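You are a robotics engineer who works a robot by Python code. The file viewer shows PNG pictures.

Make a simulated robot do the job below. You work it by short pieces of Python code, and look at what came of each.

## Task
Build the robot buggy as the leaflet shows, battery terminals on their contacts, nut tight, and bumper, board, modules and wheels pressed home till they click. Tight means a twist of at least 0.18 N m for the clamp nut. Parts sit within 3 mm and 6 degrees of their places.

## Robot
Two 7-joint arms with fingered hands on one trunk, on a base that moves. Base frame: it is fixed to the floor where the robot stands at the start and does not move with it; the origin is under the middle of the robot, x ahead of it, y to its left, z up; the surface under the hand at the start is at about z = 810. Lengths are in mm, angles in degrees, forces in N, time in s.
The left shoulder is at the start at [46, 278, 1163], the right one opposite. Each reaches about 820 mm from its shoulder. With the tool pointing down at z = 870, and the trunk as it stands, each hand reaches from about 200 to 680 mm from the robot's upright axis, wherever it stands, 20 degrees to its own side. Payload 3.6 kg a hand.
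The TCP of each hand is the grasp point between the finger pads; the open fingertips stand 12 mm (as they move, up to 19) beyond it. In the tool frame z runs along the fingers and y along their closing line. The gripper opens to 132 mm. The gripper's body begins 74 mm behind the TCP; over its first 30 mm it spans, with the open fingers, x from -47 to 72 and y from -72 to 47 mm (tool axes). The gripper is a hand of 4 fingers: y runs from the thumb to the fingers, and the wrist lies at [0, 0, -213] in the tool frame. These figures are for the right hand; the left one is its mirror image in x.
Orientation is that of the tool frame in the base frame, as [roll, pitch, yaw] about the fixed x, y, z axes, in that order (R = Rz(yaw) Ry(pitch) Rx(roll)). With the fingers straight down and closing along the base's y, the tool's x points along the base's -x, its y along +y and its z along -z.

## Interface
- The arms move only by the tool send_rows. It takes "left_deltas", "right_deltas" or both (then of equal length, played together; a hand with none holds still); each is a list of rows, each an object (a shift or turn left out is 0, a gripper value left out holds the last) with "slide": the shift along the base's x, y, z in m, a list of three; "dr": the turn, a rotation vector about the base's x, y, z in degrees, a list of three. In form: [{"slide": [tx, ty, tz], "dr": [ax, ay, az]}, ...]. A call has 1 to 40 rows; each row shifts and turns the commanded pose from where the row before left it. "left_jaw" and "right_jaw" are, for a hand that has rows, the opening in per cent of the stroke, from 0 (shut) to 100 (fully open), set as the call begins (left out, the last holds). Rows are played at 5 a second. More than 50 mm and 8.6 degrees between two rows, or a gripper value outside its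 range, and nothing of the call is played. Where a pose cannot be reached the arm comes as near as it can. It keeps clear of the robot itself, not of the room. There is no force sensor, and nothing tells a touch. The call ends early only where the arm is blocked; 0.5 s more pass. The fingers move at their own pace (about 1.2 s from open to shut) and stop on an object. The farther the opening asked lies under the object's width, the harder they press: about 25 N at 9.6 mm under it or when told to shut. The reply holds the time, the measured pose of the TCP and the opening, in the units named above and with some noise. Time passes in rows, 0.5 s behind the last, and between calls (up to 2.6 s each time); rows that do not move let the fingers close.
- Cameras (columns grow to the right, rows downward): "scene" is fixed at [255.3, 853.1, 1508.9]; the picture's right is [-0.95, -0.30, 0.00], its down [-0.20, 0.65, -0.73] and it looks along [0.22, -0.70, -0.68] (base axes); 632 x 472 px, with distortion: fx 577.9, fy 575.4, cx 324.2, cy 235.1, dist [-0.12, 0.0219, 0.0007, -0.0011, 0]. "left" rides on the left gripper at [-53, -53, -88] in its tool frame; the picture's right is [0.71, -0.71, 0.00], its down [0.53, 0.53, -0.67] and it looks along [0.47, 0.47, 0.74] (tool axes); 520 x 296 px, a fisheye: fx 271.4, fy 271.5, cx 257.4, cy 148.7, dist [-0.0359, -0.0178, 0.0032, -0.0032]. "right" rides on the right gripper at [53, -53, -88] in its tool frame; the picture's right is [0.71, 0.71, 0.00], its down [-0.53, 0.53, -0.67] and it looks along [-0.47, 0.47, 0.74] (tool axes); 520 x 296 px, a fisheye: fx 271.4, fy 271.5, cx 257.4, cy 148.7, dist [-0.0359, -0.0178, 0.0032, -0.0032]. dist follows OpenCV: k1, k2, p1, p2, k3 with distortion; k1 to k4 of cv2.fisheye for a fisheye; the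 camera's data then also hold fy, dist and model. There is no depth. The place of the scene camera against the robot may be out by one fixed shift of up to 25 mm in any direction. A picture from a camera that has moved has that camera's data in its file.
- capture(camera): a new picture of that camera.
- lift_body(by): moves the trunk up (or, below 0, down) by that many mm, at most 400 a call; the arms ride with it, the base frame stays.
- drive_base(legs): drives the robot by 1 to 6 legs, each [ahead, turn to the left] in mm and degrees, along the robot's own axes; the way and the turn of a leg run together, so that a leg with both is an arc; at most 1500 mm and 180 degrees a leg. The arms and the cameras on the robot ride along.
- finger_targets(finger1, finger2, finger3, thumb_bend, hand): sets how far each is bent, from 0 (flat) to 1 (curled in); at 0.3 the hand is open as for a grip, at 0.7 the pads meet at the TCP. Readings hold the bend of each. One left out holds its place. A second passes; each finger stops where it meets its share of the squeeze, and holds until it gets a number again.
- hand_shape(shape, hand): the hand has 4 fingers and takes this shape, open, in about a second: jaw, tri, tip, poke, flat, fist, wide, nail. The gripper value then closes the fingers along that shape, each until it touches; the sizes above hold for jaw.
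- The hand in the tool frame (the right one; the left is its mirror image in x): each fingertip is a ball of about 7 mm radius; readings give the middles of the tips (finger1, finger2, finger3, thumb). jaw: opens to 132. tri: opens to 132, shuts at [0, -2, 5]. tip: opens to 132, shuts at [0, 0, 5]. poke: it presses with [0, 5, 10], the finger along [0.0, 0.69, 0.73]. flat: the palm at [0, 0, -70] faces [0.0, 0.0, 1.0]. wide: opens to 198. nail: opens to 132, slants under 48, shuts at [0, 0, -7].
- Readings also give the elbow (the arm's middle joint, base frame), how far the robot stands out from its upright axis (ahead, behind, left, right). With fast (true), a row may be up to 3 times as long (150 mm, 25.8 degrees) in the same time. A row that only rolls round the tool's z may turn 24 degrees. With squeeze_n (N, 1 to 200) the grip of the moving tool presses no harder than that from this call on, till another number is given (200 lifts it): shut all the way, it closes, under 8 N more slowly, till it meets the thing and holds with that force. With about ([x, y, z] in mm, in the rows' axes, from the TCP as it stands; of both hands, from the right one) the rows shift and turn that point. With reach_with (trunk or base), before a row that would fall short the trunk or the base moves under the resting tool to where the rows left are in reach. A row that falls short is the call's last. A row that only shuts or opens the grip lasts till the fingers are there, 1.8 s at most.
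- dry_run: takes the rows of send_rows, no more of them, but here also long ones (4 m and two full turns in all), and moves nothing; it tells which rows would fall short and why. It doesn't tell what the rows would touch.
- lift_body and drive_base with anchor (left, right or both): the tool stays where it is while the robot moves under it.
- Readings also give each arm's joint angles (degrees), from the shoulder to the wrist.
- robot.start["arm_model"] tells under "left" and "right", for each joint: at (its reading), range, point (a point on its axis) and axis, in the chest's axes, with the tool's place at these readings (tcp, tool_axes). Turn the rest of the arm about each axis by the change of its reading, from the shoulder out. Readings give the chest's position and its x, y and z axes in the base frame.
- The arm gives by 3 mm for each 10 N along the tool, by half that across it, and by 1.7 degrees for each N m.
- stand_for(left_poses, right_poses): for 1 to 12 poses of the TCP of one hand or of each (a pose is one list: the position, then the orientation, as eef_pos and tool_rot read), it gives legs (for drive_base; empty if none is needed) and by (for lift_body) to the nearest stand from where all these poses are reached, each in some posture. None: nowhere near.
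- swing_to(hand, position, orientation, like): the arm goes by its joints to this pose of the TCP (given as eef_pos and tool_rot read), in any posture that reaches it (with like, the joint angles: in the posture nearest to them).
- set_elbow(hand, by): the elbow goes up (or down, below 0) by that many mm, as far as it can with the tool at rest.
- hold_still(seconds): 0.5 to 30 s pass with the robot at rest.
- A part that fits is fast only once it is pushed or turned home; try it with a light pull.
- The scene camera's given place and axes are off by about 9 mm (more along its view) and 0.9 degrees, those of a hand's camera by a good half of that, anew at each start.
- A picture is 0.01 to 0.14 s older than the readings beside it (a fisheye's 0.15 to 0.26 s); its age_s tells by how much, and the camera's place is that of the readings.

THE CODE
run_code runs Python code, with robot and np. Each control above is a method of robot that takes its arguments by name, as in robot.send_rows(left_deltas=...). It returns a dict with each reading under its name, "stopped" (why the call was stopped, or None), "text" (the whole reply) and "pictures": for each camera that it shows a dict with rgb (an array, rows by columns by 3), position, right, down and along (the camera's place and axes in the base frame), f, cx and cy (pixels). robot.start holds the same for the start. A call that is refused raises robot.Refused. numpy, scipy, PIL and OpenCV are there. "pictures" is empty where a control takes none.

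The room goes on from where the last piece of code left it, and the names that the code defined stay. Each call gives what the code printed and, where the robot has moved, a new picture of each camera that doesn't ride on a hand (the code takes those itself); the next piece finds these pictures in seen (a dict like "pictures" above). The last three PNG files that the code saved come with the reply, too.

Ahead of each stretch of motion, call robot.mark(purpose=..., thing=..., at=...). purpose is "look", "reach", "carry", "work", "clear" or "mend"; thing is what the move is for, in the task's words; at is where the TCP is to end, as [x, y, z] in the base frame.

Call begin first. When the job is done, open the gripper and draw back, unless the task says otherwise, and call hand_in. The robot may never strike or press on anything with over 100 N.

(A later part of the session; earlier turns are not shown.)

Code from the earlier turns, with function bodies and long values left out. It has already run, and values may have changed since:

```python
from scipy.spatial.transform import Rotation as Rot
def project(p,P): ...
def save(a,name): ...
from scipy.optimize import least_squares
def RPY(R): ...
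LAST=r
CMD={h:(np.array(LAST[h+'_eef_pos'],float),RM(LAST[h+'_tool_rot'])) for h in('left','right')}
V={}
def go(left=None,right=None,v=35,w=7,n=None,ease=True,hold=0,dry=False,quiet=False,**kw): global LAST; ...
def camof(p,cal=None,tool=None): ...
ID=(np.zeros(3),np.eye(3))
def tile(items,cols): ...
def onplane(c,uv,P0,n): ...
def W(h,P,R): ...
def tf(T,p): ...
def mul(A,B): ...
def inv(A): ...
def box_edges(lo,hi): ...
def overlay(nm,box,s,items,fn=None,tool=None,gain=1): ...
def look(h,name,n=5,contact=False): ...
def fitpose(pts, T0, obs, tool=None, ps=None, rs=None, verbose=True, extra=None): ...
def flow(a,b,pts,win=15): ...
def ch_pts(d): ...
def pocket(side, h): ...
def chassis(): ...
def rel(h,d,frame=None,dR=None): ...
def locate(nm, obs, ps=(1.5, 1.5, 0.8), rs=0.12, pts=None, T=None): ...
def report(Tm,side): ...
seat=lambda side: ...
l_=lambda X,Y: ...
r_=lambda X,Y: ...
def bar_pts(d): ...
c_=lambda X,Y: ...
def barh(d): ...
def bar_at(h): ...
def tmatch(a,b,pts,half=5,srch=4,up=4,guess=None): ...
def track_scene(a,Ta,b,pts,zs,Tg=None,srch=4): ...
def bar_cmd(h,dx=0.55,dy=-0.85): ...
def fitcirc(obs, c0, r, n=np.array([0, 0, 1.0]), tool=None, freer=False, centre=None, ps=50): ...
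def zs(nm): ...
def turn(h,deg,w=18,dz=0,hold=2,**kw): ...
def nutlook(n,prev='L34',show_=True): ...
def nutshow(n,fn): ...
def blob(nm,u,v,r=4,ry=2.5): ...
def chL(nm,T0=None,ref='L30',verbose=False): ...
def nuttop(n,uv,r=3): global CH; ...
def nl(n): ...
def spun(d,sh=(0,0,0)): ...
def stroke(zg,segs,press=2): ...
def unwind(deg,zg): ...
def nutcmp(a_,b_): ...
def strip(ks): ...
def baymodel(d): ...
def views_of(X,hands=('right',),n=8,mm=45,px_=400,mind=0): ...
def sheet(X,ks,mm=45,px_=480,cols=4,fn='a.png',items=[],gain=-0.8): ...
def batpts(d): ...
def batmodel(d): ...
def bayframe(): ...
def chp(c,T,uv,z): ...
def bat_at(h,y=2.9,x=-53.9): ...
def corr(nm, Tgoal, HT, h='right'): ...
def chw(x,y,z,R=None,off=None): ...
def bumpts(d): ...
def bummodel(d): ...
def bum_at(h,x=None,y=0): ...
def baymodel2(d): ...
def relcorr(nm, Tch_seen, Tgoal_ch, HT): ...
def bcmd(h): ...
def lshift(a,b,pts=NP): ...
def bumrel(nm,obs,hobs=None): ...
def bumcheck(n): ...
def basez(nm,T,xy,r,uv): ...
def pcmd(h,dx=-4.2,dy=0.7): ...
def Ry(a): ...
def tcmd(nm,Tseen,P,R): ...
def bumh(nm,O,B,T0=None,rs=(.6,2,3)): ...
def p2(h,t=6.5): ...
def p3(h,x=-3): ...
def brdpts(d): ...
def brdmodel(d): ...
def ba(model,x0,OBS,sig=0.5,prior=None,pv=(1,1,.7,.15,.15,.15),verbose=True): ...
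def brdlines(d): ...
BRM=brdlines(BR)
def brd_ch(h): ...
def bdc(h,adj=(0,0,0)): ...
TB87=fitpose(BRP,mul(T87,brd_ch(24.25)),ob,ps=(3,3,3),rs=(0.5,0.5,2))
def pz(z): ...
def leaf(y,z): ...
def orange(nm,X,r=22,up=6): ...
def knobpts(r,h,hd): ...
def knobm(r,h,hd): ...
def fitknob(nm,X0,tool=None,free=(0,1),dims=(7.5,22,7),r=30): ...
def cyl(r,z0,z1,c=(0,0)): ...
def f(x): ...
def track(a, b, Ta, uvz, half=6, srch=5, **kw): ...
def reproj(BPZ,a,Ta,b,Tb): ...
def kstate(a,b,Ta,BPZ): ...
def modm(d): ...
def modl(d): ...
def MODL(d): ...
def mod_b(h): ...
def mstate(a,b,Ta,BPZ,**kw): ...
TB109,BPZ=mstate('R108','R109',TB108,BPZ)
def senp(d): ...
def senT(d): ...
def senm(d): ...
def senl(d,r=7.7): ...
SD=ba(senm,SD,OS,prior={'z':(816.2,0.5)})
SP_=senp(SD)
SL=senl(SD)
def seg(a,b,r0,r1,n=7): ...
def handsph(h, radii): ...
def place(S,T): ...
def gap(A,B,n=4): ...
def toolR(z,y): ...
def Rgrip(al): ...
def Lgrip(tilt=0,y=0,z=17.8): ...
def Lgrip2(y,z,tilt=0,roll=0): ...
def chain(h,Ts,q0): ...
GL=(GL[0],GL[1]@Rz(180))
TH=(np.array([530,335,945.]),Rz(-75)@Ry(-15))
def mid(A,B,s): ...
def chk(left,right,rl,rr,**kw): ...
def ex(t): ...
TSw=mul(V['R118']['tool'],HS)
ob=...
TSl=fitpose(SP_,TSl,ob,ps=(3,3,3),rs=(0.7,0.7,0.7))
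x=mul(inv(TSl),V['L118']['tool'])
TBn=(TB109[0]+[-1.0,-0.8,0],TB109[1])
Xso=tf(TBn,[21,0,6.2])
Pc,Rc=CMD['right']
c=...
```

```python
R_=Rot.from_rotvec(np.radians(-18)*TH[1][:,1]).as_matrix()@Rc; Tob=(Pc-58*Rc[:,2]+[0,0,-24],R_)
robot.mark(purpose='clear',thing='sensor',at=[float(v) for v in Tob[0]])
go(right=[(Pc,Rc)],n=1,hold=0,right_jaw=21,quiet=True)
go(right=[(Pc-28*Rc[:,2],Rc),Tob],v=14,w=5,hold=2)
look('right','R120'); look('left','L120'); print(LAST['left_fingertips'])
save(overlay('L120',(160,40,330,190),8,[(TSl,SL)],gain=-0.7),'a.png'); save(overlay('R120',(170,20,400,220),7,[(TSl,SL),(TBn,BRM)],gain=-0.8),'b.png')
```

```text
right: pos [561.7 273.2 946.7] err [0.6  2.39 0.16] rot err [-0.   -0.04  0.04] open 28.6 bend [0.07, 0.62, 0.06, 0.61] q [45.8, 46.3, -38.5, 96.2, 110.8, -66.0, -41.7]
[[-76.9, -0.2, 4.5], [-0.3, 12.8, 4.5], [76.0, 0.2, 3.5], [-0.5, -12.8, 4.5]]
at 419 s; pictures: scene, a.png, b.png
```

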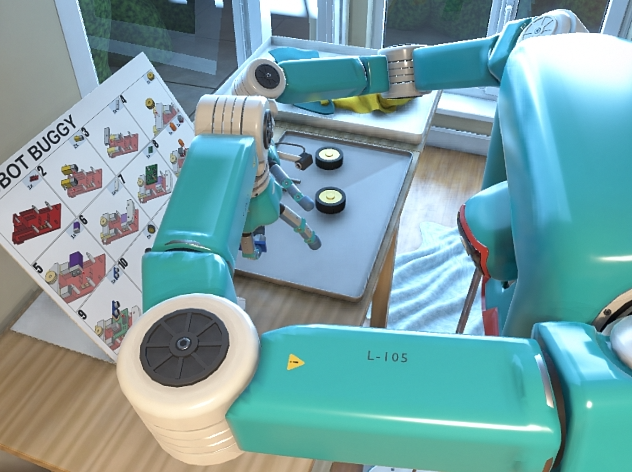

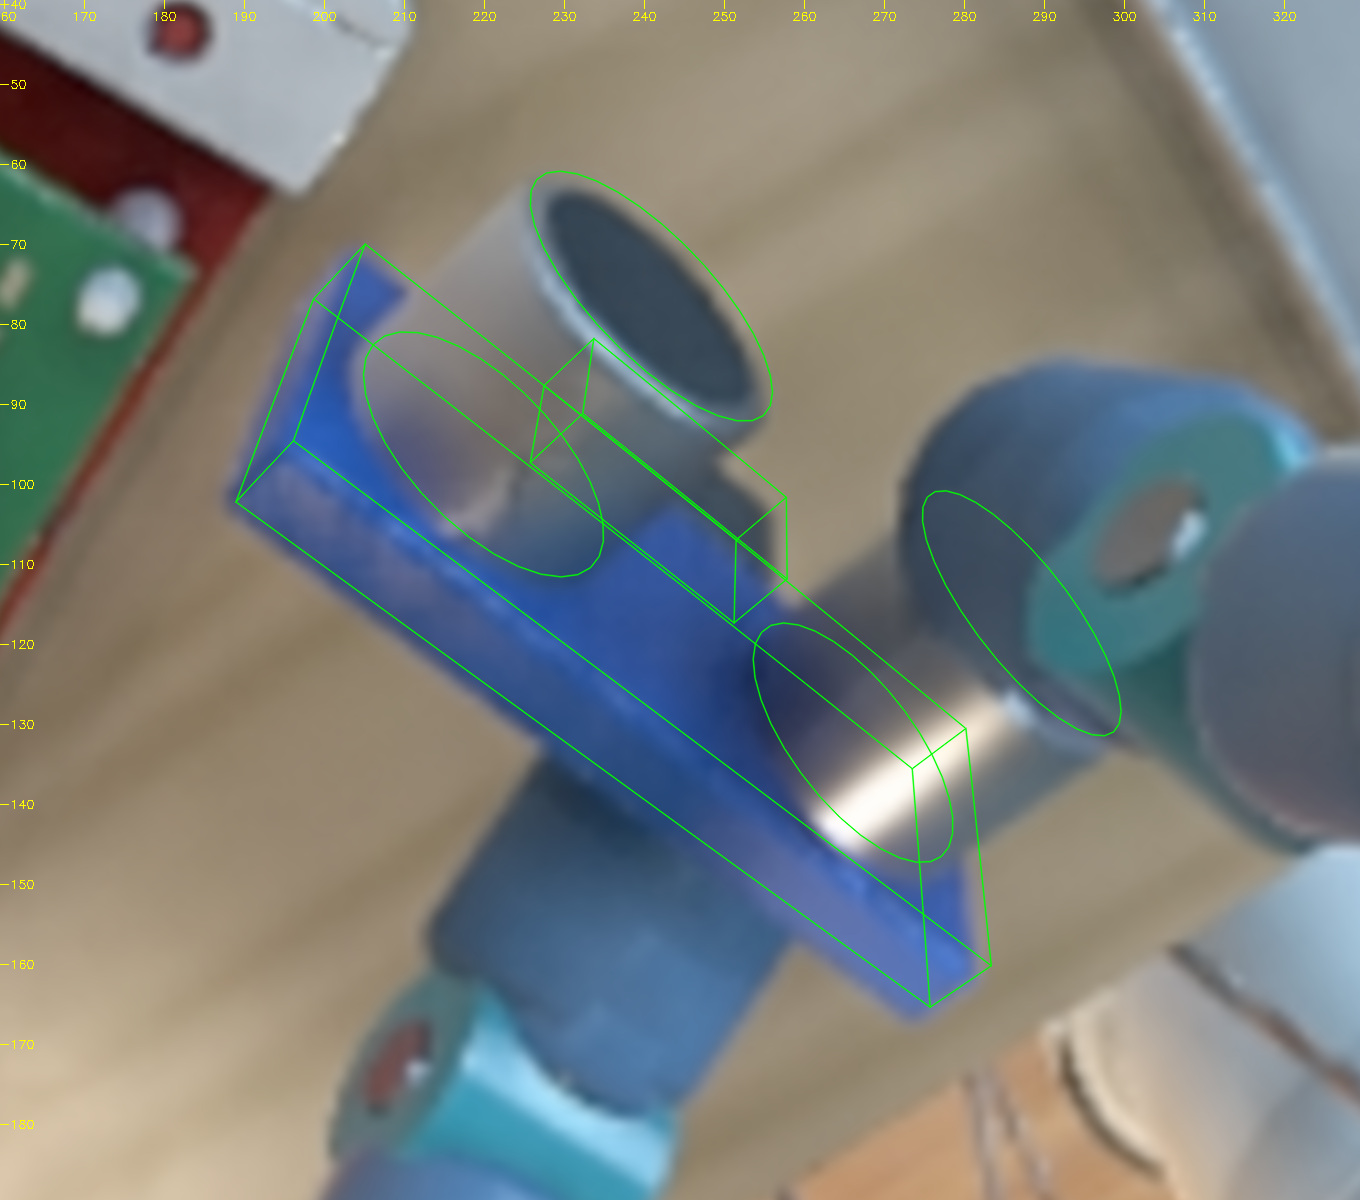

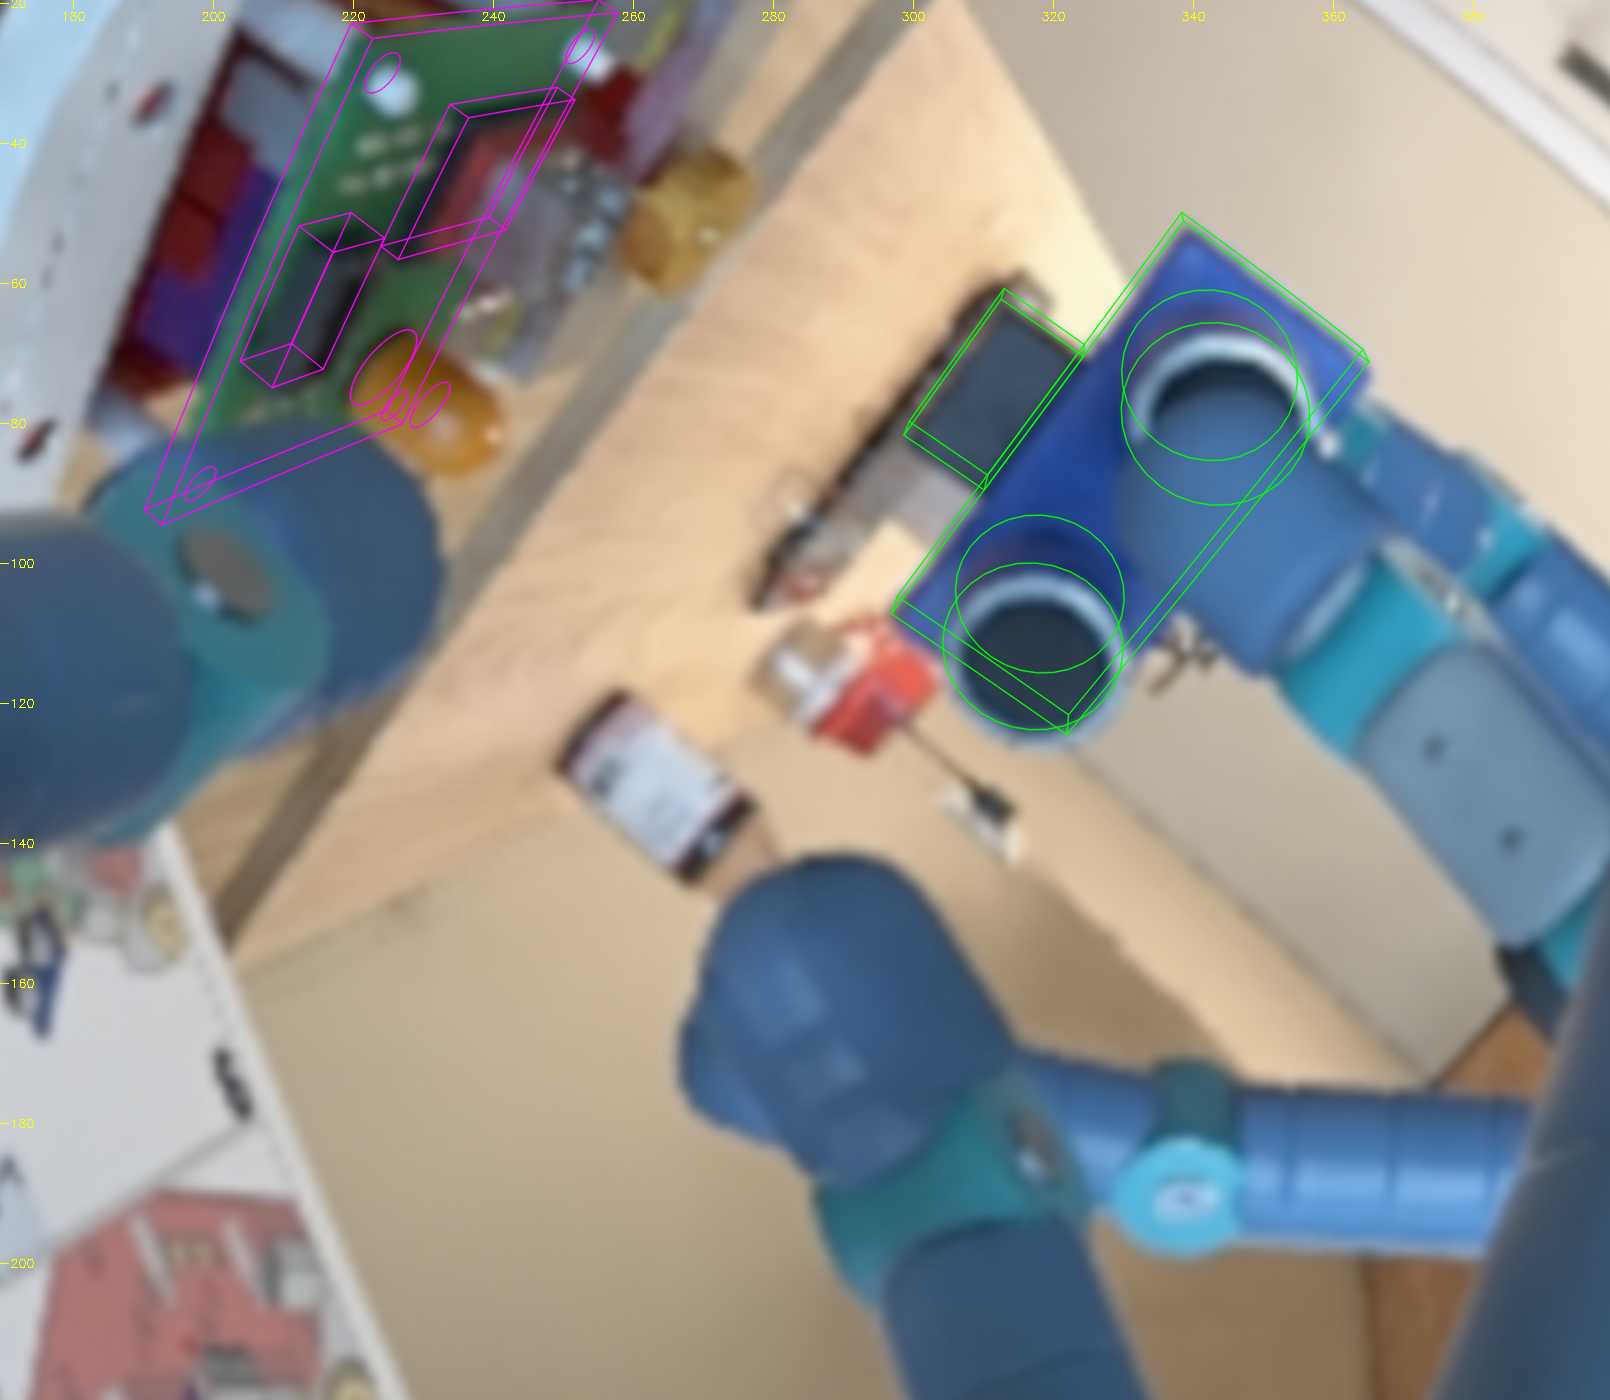

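```python
OL=[('L120','TbL',(187.7,102.5)),('L120','TbR',(273.5,167.7)),('L120','TfR',(281.7,161.5)),('L120','EL',(239.7,78)),('L120','PfR',(256.3,103.7)),('L120','BfL',(203.5,70.3)),('L120','TfL',(195,95),1.2)]
H0=mul(inv(V['L120']['tool']),TSl)
HL=fitpose(SP_,H0,OL,tool=ID,ps=(2,2,2),rs=(1,1,1)); x=inv(HL); print('tool in sensor',x[0],np.degrees(Rot.from_matrix(x[1]@GL[1].T).as_rotvec()))
# orientation as the right camera sees it
OR_=[('R120','BbR',(339,51.5)),('R120','TfR',(366,72.5)),('R120','BfL',(297,108.5)),('R120','PbR',(312.7,62.5)),('R120','PfL',(299,83)),('R120','EL',(317.7,113.5))]
Tq=fitpose(SP_,mul(V['L120']['tool'],HL),OR_,ps=(3,3,3),rs=(3,3,3))
def sen_b(h): return (np.array([20.9,0,h+SD['pl']]),np.eye(3))   # h: plug tip over the board
Tt=mul(mul(TBn,sen_b(6.2+12)),inv(HL)); print(Tt[0],RPY(Tt[1]))
robot.mark(purpose='carry',thing='sensor',at=[float(v) for v in Tt[0]-[0,0,18]])
wl=[W('left',Tt[0]+[-6,-4,30],Tt[1]),W('left',*Tt)]
o=chk(wl,None,[76,13,76,13],[95,21,95,21],v=18,w=4)
go(left=wl,v=18,w=4,hold=4)
look('right','R121',n=10); look('left','L121'); print(zs('L121'),LAST['left_fingertips'])
TSw=mul(V['L121']['tool'],HL)
save(overlay('L121',(110,0,400,200),6,[(TSw,SL),(TBn,BRM)],gain=-0.7),'a.png'); save(overlay('R121',(190,20,290,115),14,[],gain=-0.6),'b.png')
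```

```text
d [-0.18  0.81 -0.45 -0.4   0.45  0.64] +- [0.32 0.36 0.6  0.62 0.56 0.44]
res [('TbL', [-0.3, 0.3]), ('TbR', [0.2, -0.5]), ('TfR', [-0.3, 0.5]), ('EL', [0.3, -0.7]), ('PfR', [-0.1, -0.4]), ('BfL', [0.4, 0.6]), ('TfL', [-0.3, 0.2])]
tool in sensor [ 7.2  -9.24 16.66] [ 0.05 -0.37  0.76]
d [ 0.59 -1.08  0.54 -0.68 -0.4   0.05] +- [0.19 1.38 0.25 2.09 0.5  1.96]
res [('BbR', [-0.1, -0.2]), ('TfR', [-0.5, 0.2]), ('BfL', [0.1, 0.2]), ('PbR', [0.7, -0.4]), ('PfL', [0.0, 0.1]), ('EL', [-0.1, 0.1])]
[566.82 379.55 895.61] [-179.73    0.09 -158.71]
rows 8 min gap (23.1, 'th', 'f2') lowest L 882 lowest R 915
left: pos [566.9 379.3 898.2] err [-0.52 -0.25  3.39] rot err [-0.06  0.07  0.11] open 13.2 bend [0.26, 0.67, 0.26, 0.66] q [85.3, 19.0, -75.2, 74.7, -94.7, 85.9, -5.8]
[894.81  -0.34  -1.99   2.09  -0.52  -0.25   3.39   0.13   0.14   0.11] [[-76.9, -0.2, 4.5], [-0.3, 12.8, 4.5], [76.0, 0.2, 3.5], [-0.5, -12.8, 4.5]]
at 421 s; pictures: scene, a.png, b.png
```

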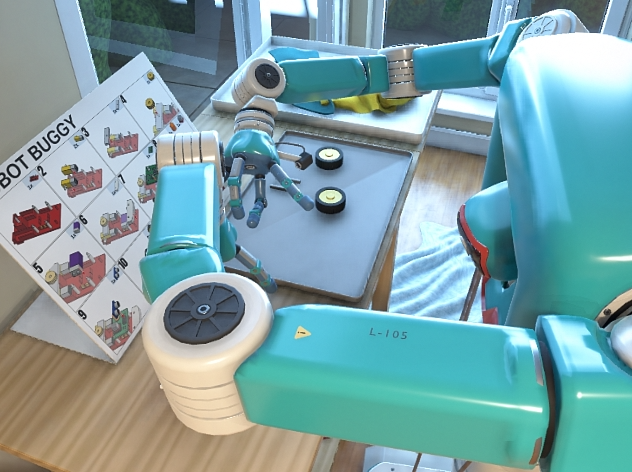

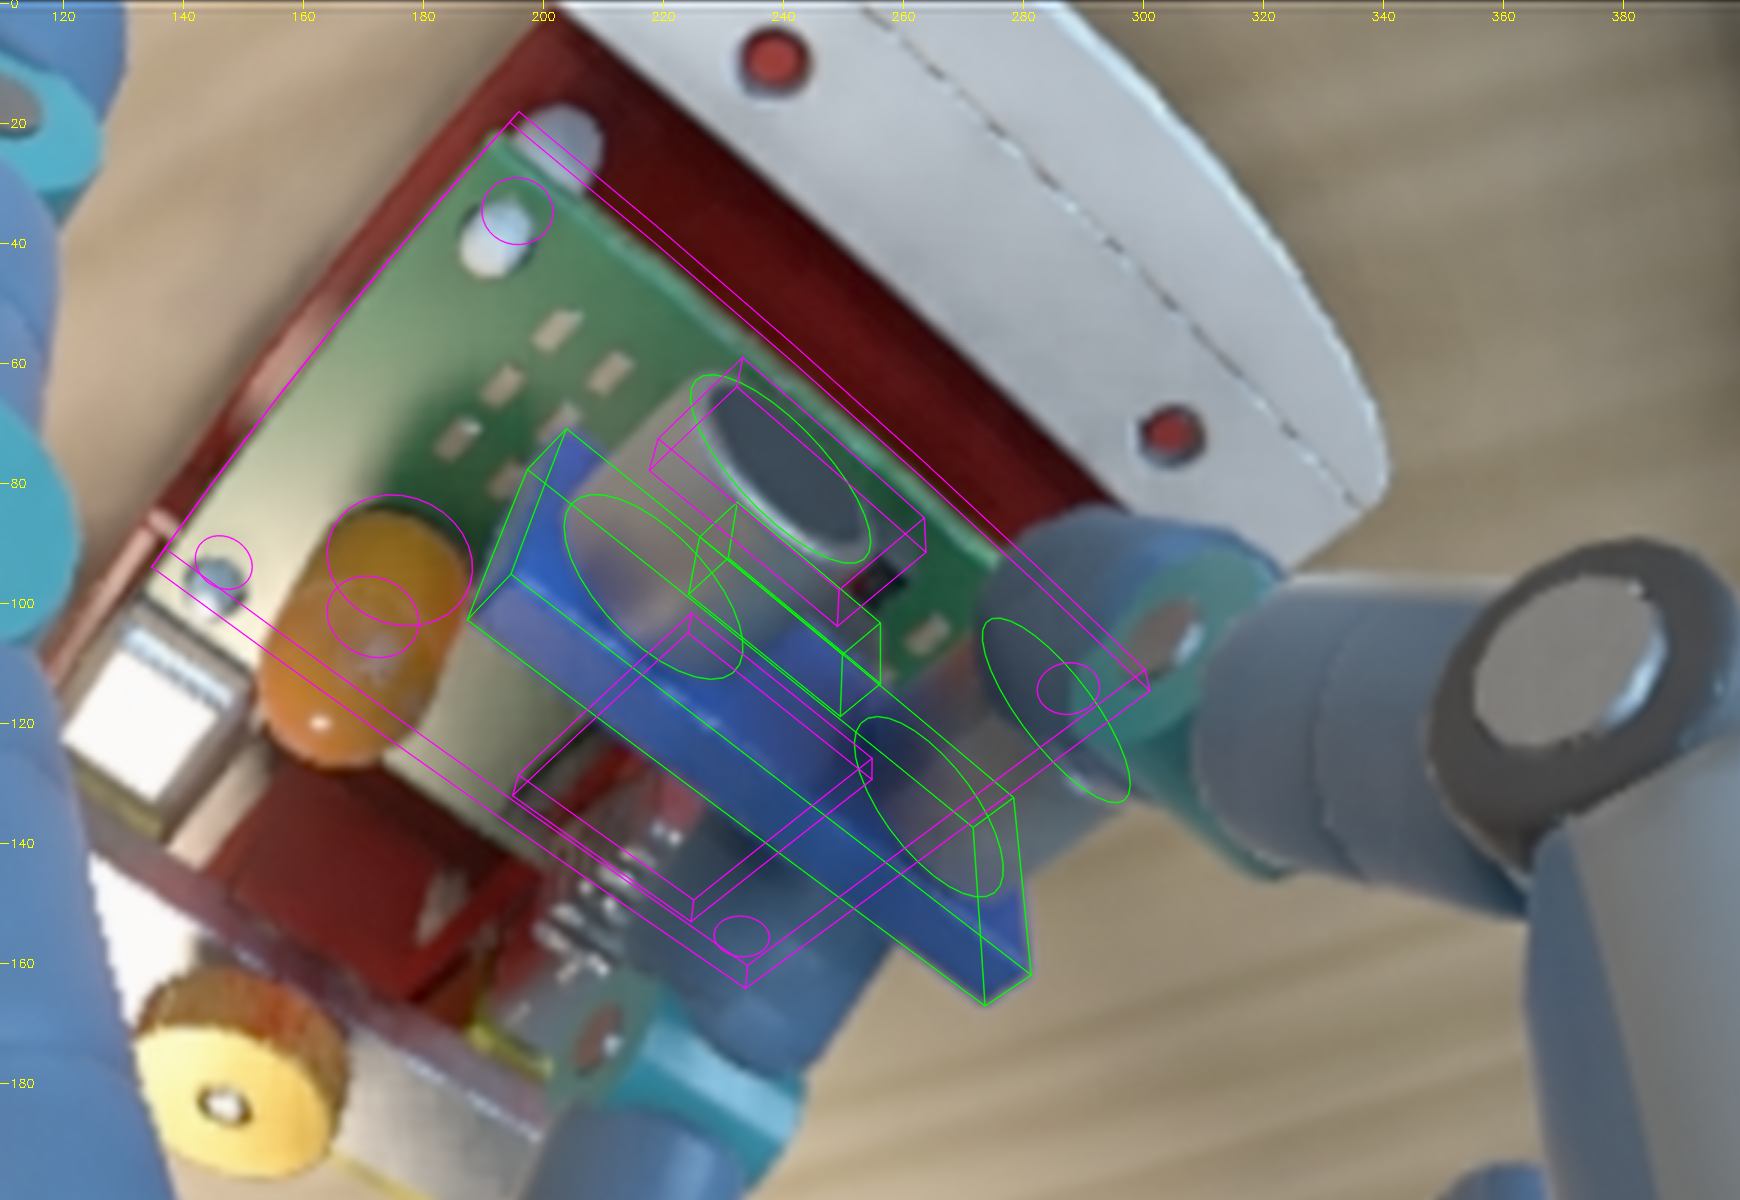

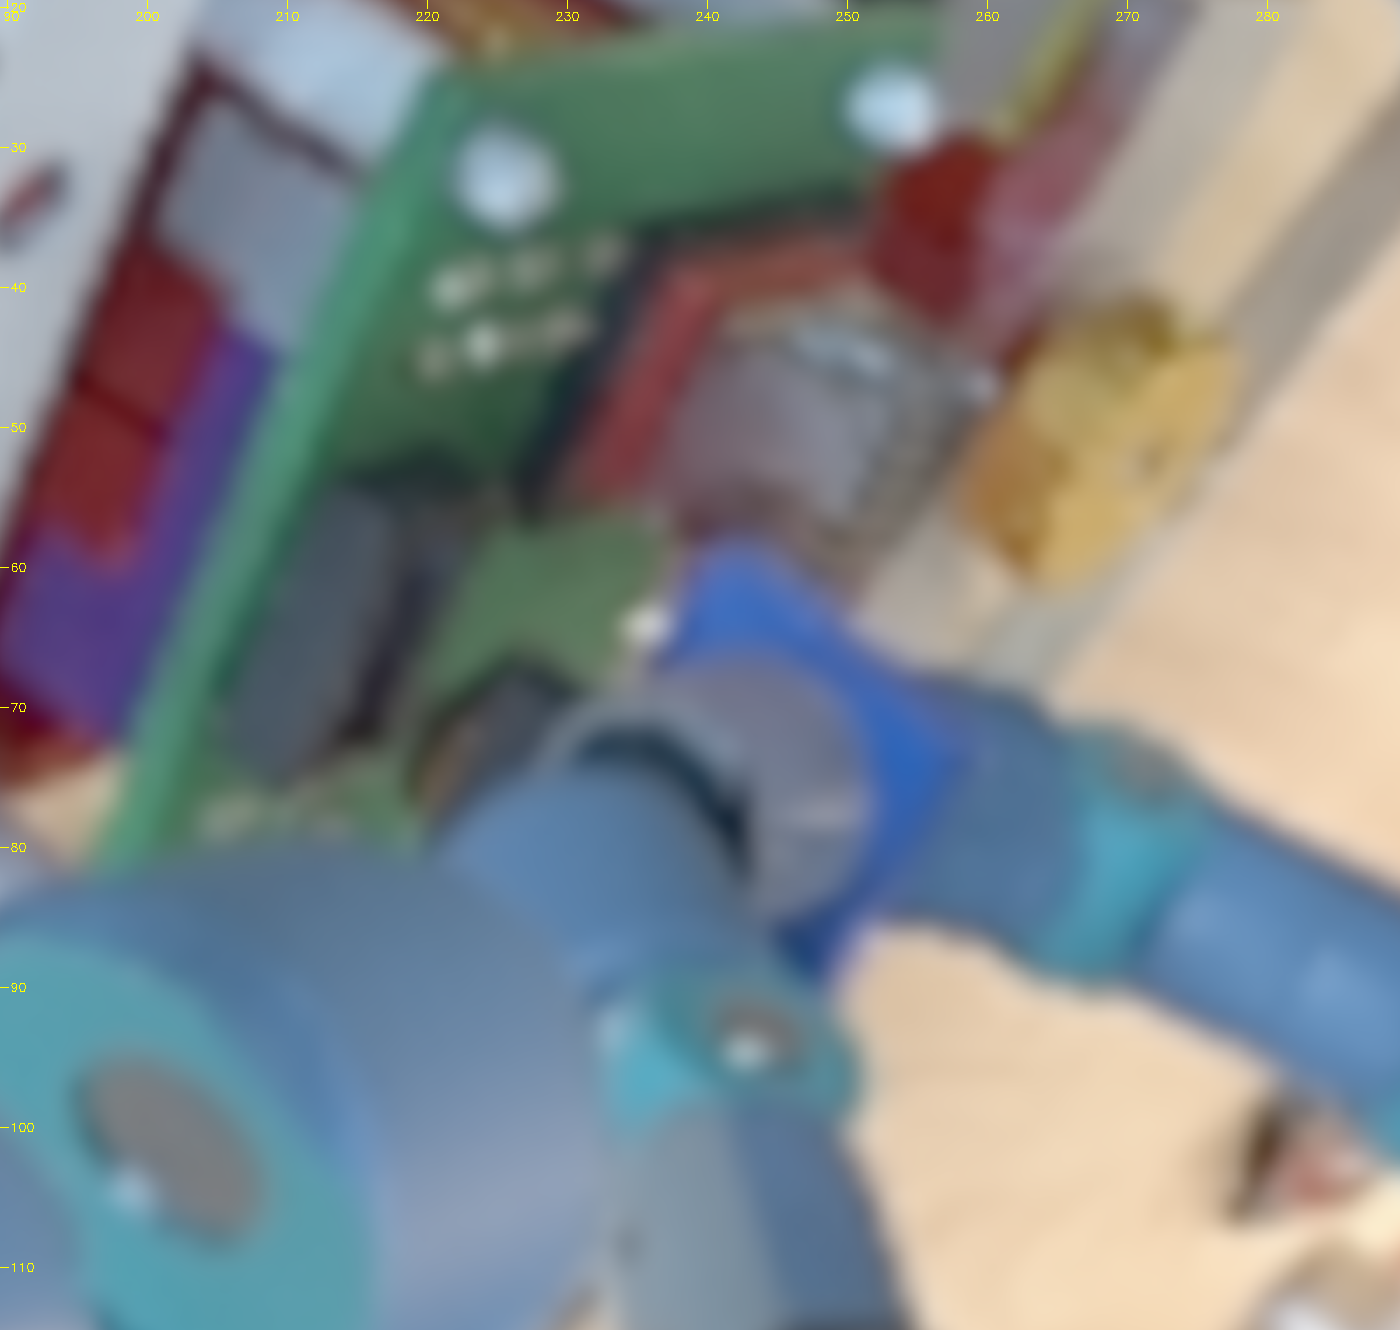

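```python
save(overlay('R112',(195,75,300,155),14,[],gain=-0.55),'a.png')
save(overlay('L121',(130,0,320,125),10,[],gain=-0.55),'b.png')
save(overlay('R87',(225,65,345,178),12,[],gain=-0.55),'c.png')
```

```text
at 421 s; pictures: a.png, b.png, c.png
```

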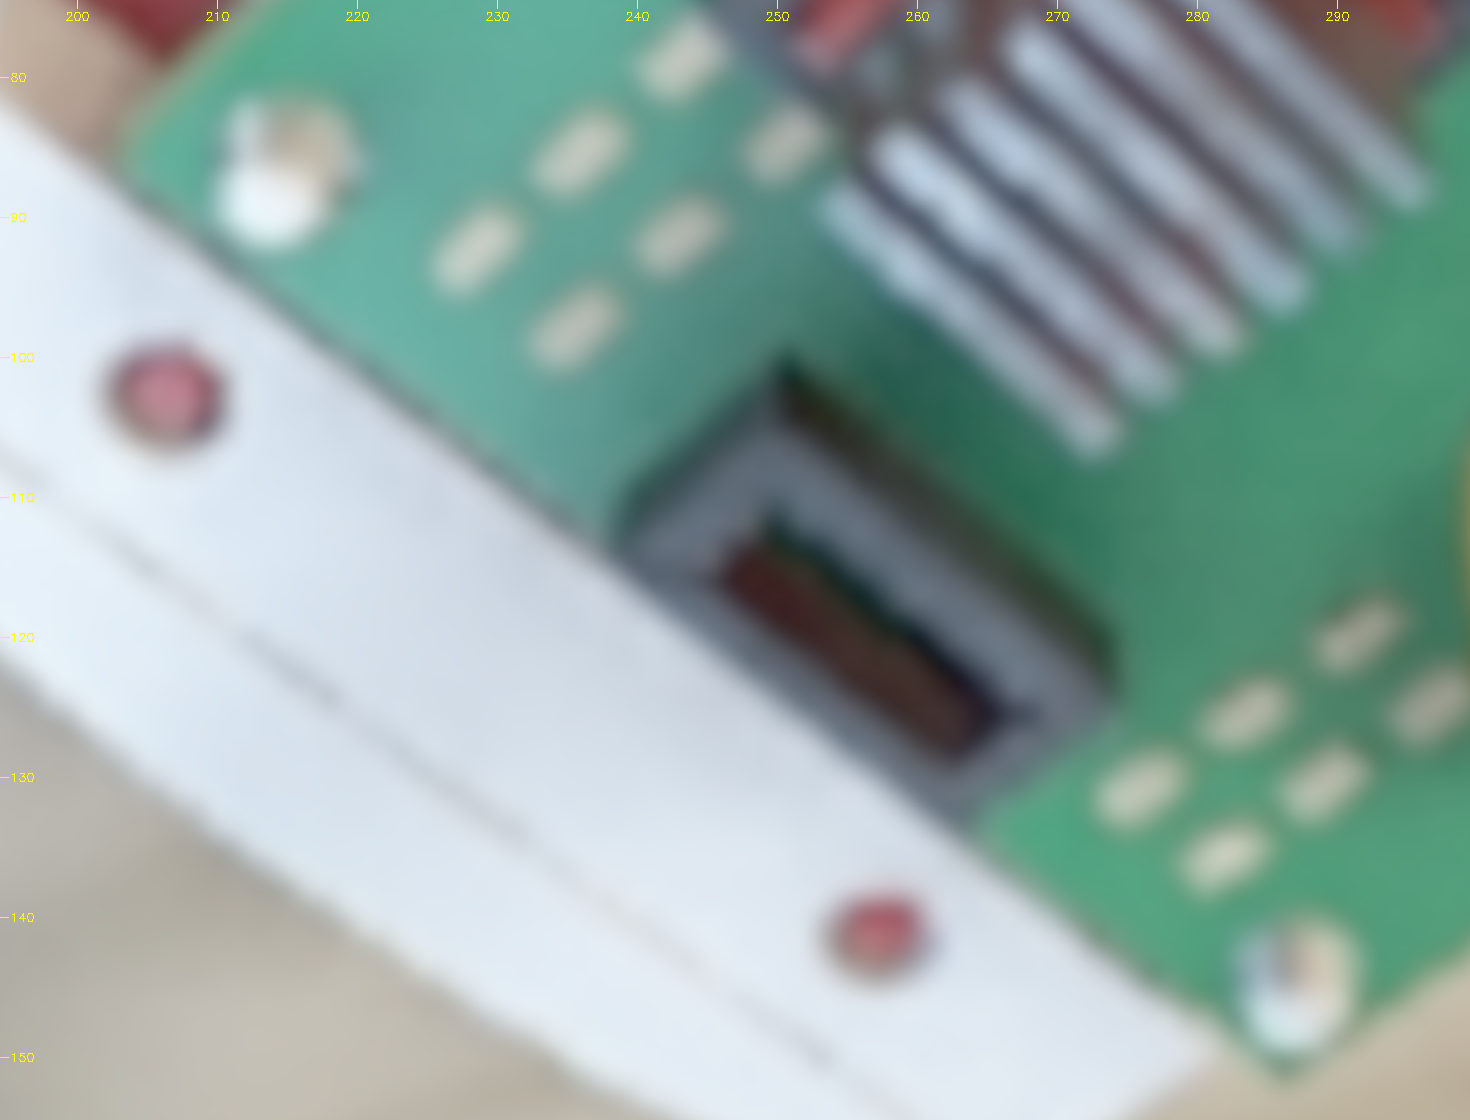

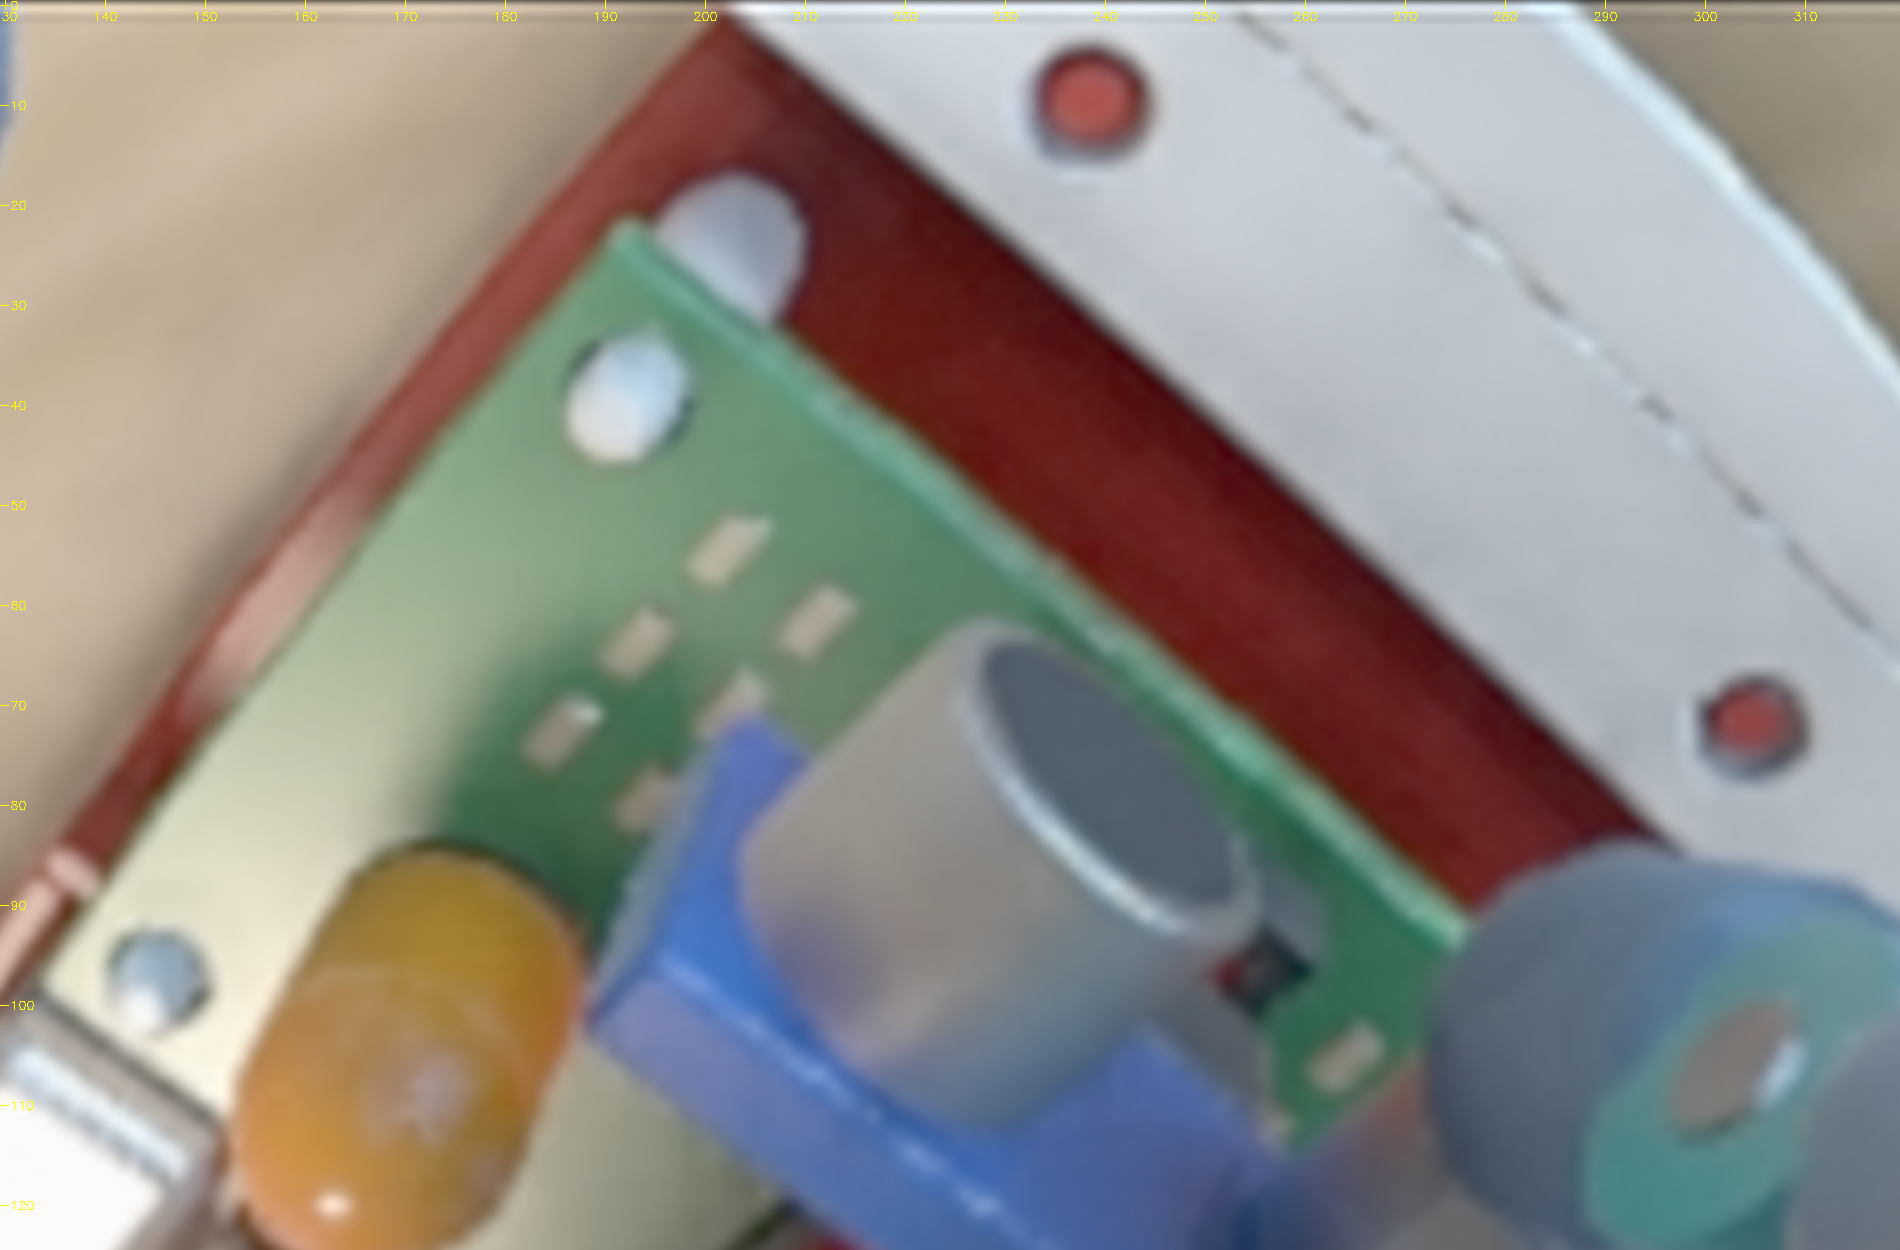

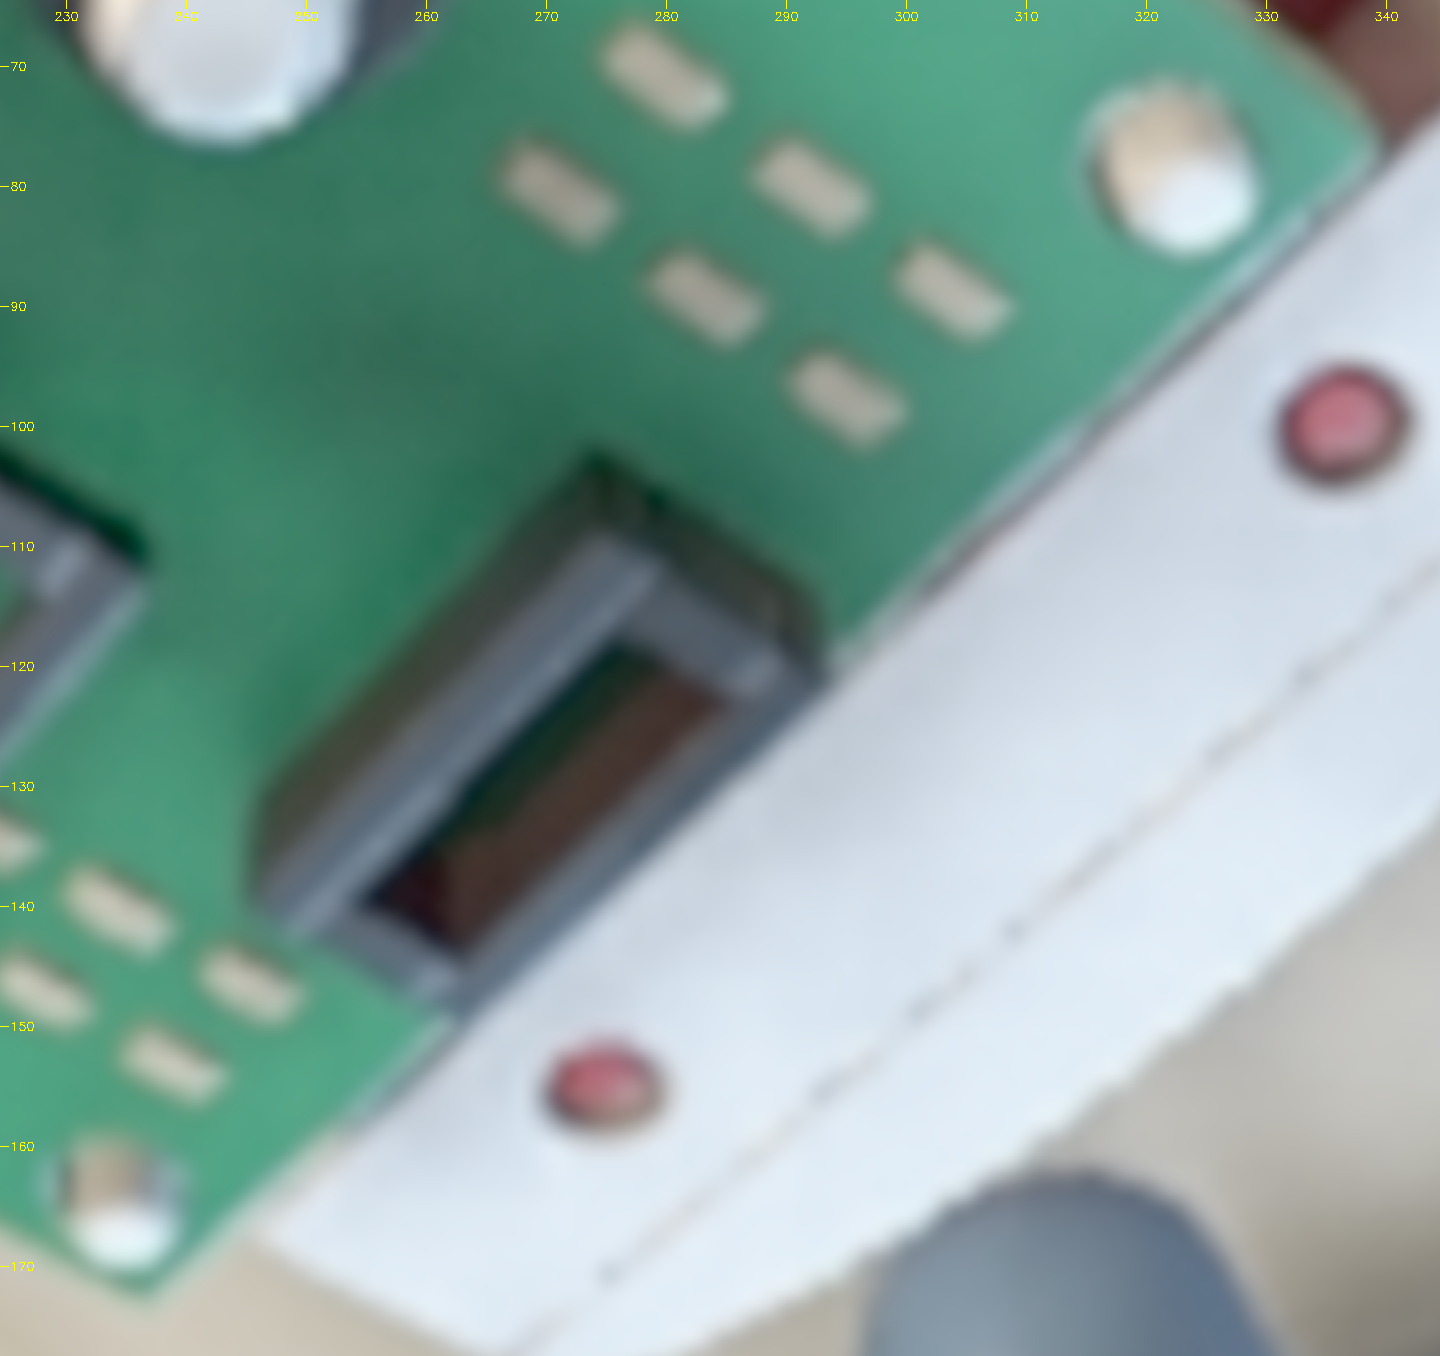

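```python
def brd2(d):
    P={}
    for n,s in(('L',1),('R',-1)):
        for r,y in(('o',d['yo']),('i',d['yi'])):
            for i in range(3): P[f'p{n}{r}{i}']=np.array([d['x0']-i*d['dx'],s*y,0.3])
        for f,sx in(('F',1),('R',-1)):
            P['s'+f+n]=np.array([d['sx']+sx*d['sa'],s*d['sb'],d['sh']]); P['u'+f+n]=np.array([d['sx']+sx*d['sa'],s*d['sb'],0]); P['k'+f+n]=np.array([d['sx']+sx*d['ka'],s*d['kb'],d['sh']-0.5])
            P['c'+f+n]=np.array([sx*28.63,s*39.52,0]); P['pin'+f+n]=np.array([d['pc']+sx*22.85,s*33.82+d['py'],d['ph']])
        P['d'+n]=np.array([d['dxx'],s*25.95+d['py'],d['dz']])
    P['stud']=np.array([d['pc']-73.3,d['py'],d['ph']+9.9]); return P
O2={'R87':{'pLo0':(303.8,88.7),'pLo1':(292.1,80.3),'pLo2':(279.8,70.9),'pLi0':(295,97.7),'pLi1':(283.2,89.2),'pLi2':(271.1,80.6),'pRi0':(245.3,146.5),'pRi1':(234.3,140.3),'pRo0':(238.7,153.3),'pRo1':(227.9,147.1),
 'kRL':(276,117.5),'kFL':(286,123.3),'kFR':(263,145),'kRR':(253.5,139.5),'sRL':(274.3,109),'sFL':(294,121),'sFR':(262.7,149.3),'sRR':(245,139.5),'uRL':(274.2,101.7),'cFL':(339.5,77),'cFR':(236.6,173)},
'R112':{'pRo0':(228.5,92.2),'pRo1':(235.9,85.3),'pRo2':(243.2,78.6),'pRi0':(235.6,97.8),'pRi1':(243,91.3),'pRi2':(250.5,84.7),'pLi0':(275.9,130.8),'pLi1':(283.5,125.3),'pLi2':(291.4,119.8),'pLo0':(282,135.7),'pLo1':(289,130.3),
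 'kRR':(249.7,110.7),'kFR':(245.2,116),'kFL':(262.3,129),'kRL':(267,124.7),'sFR':(238.2,114),'sFL':(262.8,134),'sRL':(274.3,124.7),'uRR':(250.7,99.3),'cFR':(203,86),'cFL':(286.3,152),'pinFR':(213.7,89.2),'pinFL':(286.7,147),'pinRR':(266.7,39.7),'dR':(206.3,102.5),'dL':(257.3,141)},
'L121':{'pLo0':(202.3,54.6),'pLo1':(193.1,64),'pLo2':(185.3,73),'pLi0':(211.2,61.7),'pRi0':(264.1,105.3),'pinFL':(190.3,41.7),'pinRL':(143.8,100),'cFL':(191,24.5),'cRL':(133.3,98),'dL':(238.2,9.5),'dR':(304.7,71.8),'stud':(146.7,183.5)},
'R121':{'pinFR':(226.5,33.3,1),'pinRR':(254.3,28,1),'cFR':(223,24.7),'pRo0':(221.7,40),'pRi0':(220.3,45.3),'stud':(271.5,52.3),'uRR':(221,51.5,1),'uFR':(213,54,1),'sFL':(209.3,75.7,1)}}
OSN={'L121':{k:(uv if len(r)==0 else uv+tuple(r)) for _,k,uv,*r in OL},'R121':{'BbR':(242.3,57.3,1),'PbR':(226.7,65.7,1),'TfR':(257.5,77,1),'ER':(234,80.5,1.5)}}
T0={'R87':TB87,'R112':TBn,'L121':TBn,'R121':TBn}; names=dict(x0=17,dx=6,yo=23,yi=17,sx=20.8,sa=5.4,sb=11,sh=6.2,ka=2.7,kb=8.2,pc=0.3,py=0,ph=4.2,dxx=46,dz=-14.5)
S0=mul(inv(TBn),mul(V['L121']['tool'],HL))
def pert(T,e): return (T[0]+e[:3],Rot.from_rotvec(np.radians(e[3:])).as_matrix()@T[1])
cams={k:camof(V[k]) for k in O2}; n0=len(names)
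def f(v):
    d=dict(zip(names,v)); P=brd2(d); r=[]; S=pert(S0,v[-6:])
    for i,k in enumerate(O2):
        e=v[n0+6*i:n0+6*i+6]; T=pert(T0[k],e)
        r+=[(project(cams[k],tf(T,P[q]))-uv[:2])/(uv[2] if len(uv)>2 else .5) for q,uv in O2[k].items()]; r.append(e/np.array([3,3,2,.25,.25,1]))
        if k in OSN: r+=[(project(cams[k],tf(mul(T,S),SP_[q]))-uv[:2])/(uv[2] if len(uv)>2 else .5) for q,uv in OSN[k].items()]
        if k=='L121': r.append((mul(inv(V[k]['tool']),mul(T,S))[0]-HL[0])/1.0)
    r.append(v[-3:]/1.0); return np.concatenate(r)
s=least_squares(f,np.r_[list(names.values()),np.zeros(30)],loss='soft_l1',f_scale=1.5); sd=np.sqrt(np.diag(np.linalg.pinv(s.jac.T@s.jac)))
B2=dict(zip(names,s.x)); print({k:round(float(v),2) for k,v in B2.items()}); BP2=brd2(B2)
TV={k:pert(T0[k],s.x[n0+6*i:n0+6*i+6]) for i,k in enumerate(O2)}; S1=pert(S0,s.x[-6:]); print(s.x[n0:].reshape(-1,6),sd[-6:]); print('sensor in board',S1[0],RPY(S1[1]),'plug tip',tf(S1,[SD['px'],0,-SD['pl']])); print(np.abs(s.fun).max(),np.sqrt((s.fun**2).mean()))
SOCK=box_edges([B2['sx']-B2['sa'],-B2['sb'],0],[B2['sx']+B2['sa'],B2['sb'],B2['sh']])+box_edges([B2['sx']-B2['ka'],-B2['kb'],B2['sh']-0.5],[B2['sx']+B2['ka'],B2['kb'],B2['sh']-0.5])
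save(tile([overlay('L121',(190,50,290,140),10,[(mul(TV['L121'],S1),SL),(TV['L121'],SOCK)],gain=-0.6),overlay('R121',(200,45,265,100),15,[(mul(TV['R121'],S1),SL),(TV['R121'],SOCK)],gain=-0.6)],2),'a.png')
```

```text
{'x0': 20.19, 'dx': 7.01, 'yo': 24.89, 'yi': 18.92, 'sx': 20.08, 'sa': 5.57, 'sb': 11.13, 'sh': 6.4, 'ka': 2.64, 'kb': 8.07, 'pc': 0.37, 'py': -0.03, 'ph': 3.19, 'dxx': 46.6, 'dz': -15.13}
[[ 0.03 -0.09  0.69  0.12 -0.05  0.14]
 [ 0.64 -0.36  1.42  0.04 -0.02  0.67]
 [-1.24  1.98  1.21 -0.14 -0.05  0.57]
 [ 0.18 -1.12  1.83 -0.06  0.04  1.26]
 [ 2.39  0.26 -1.16 -0.2   0.26 -0.5 ]] [0.34 0.26 0.5  0.46 0.52 0.37]
sensor in board [23.71  0.1  25.97] [-0.29  0.43 -0.38] plug tip [23.81  0.06 17.37]
3.638827600665884 0.8849654716851179
at 421 s; pictures: a.png
```

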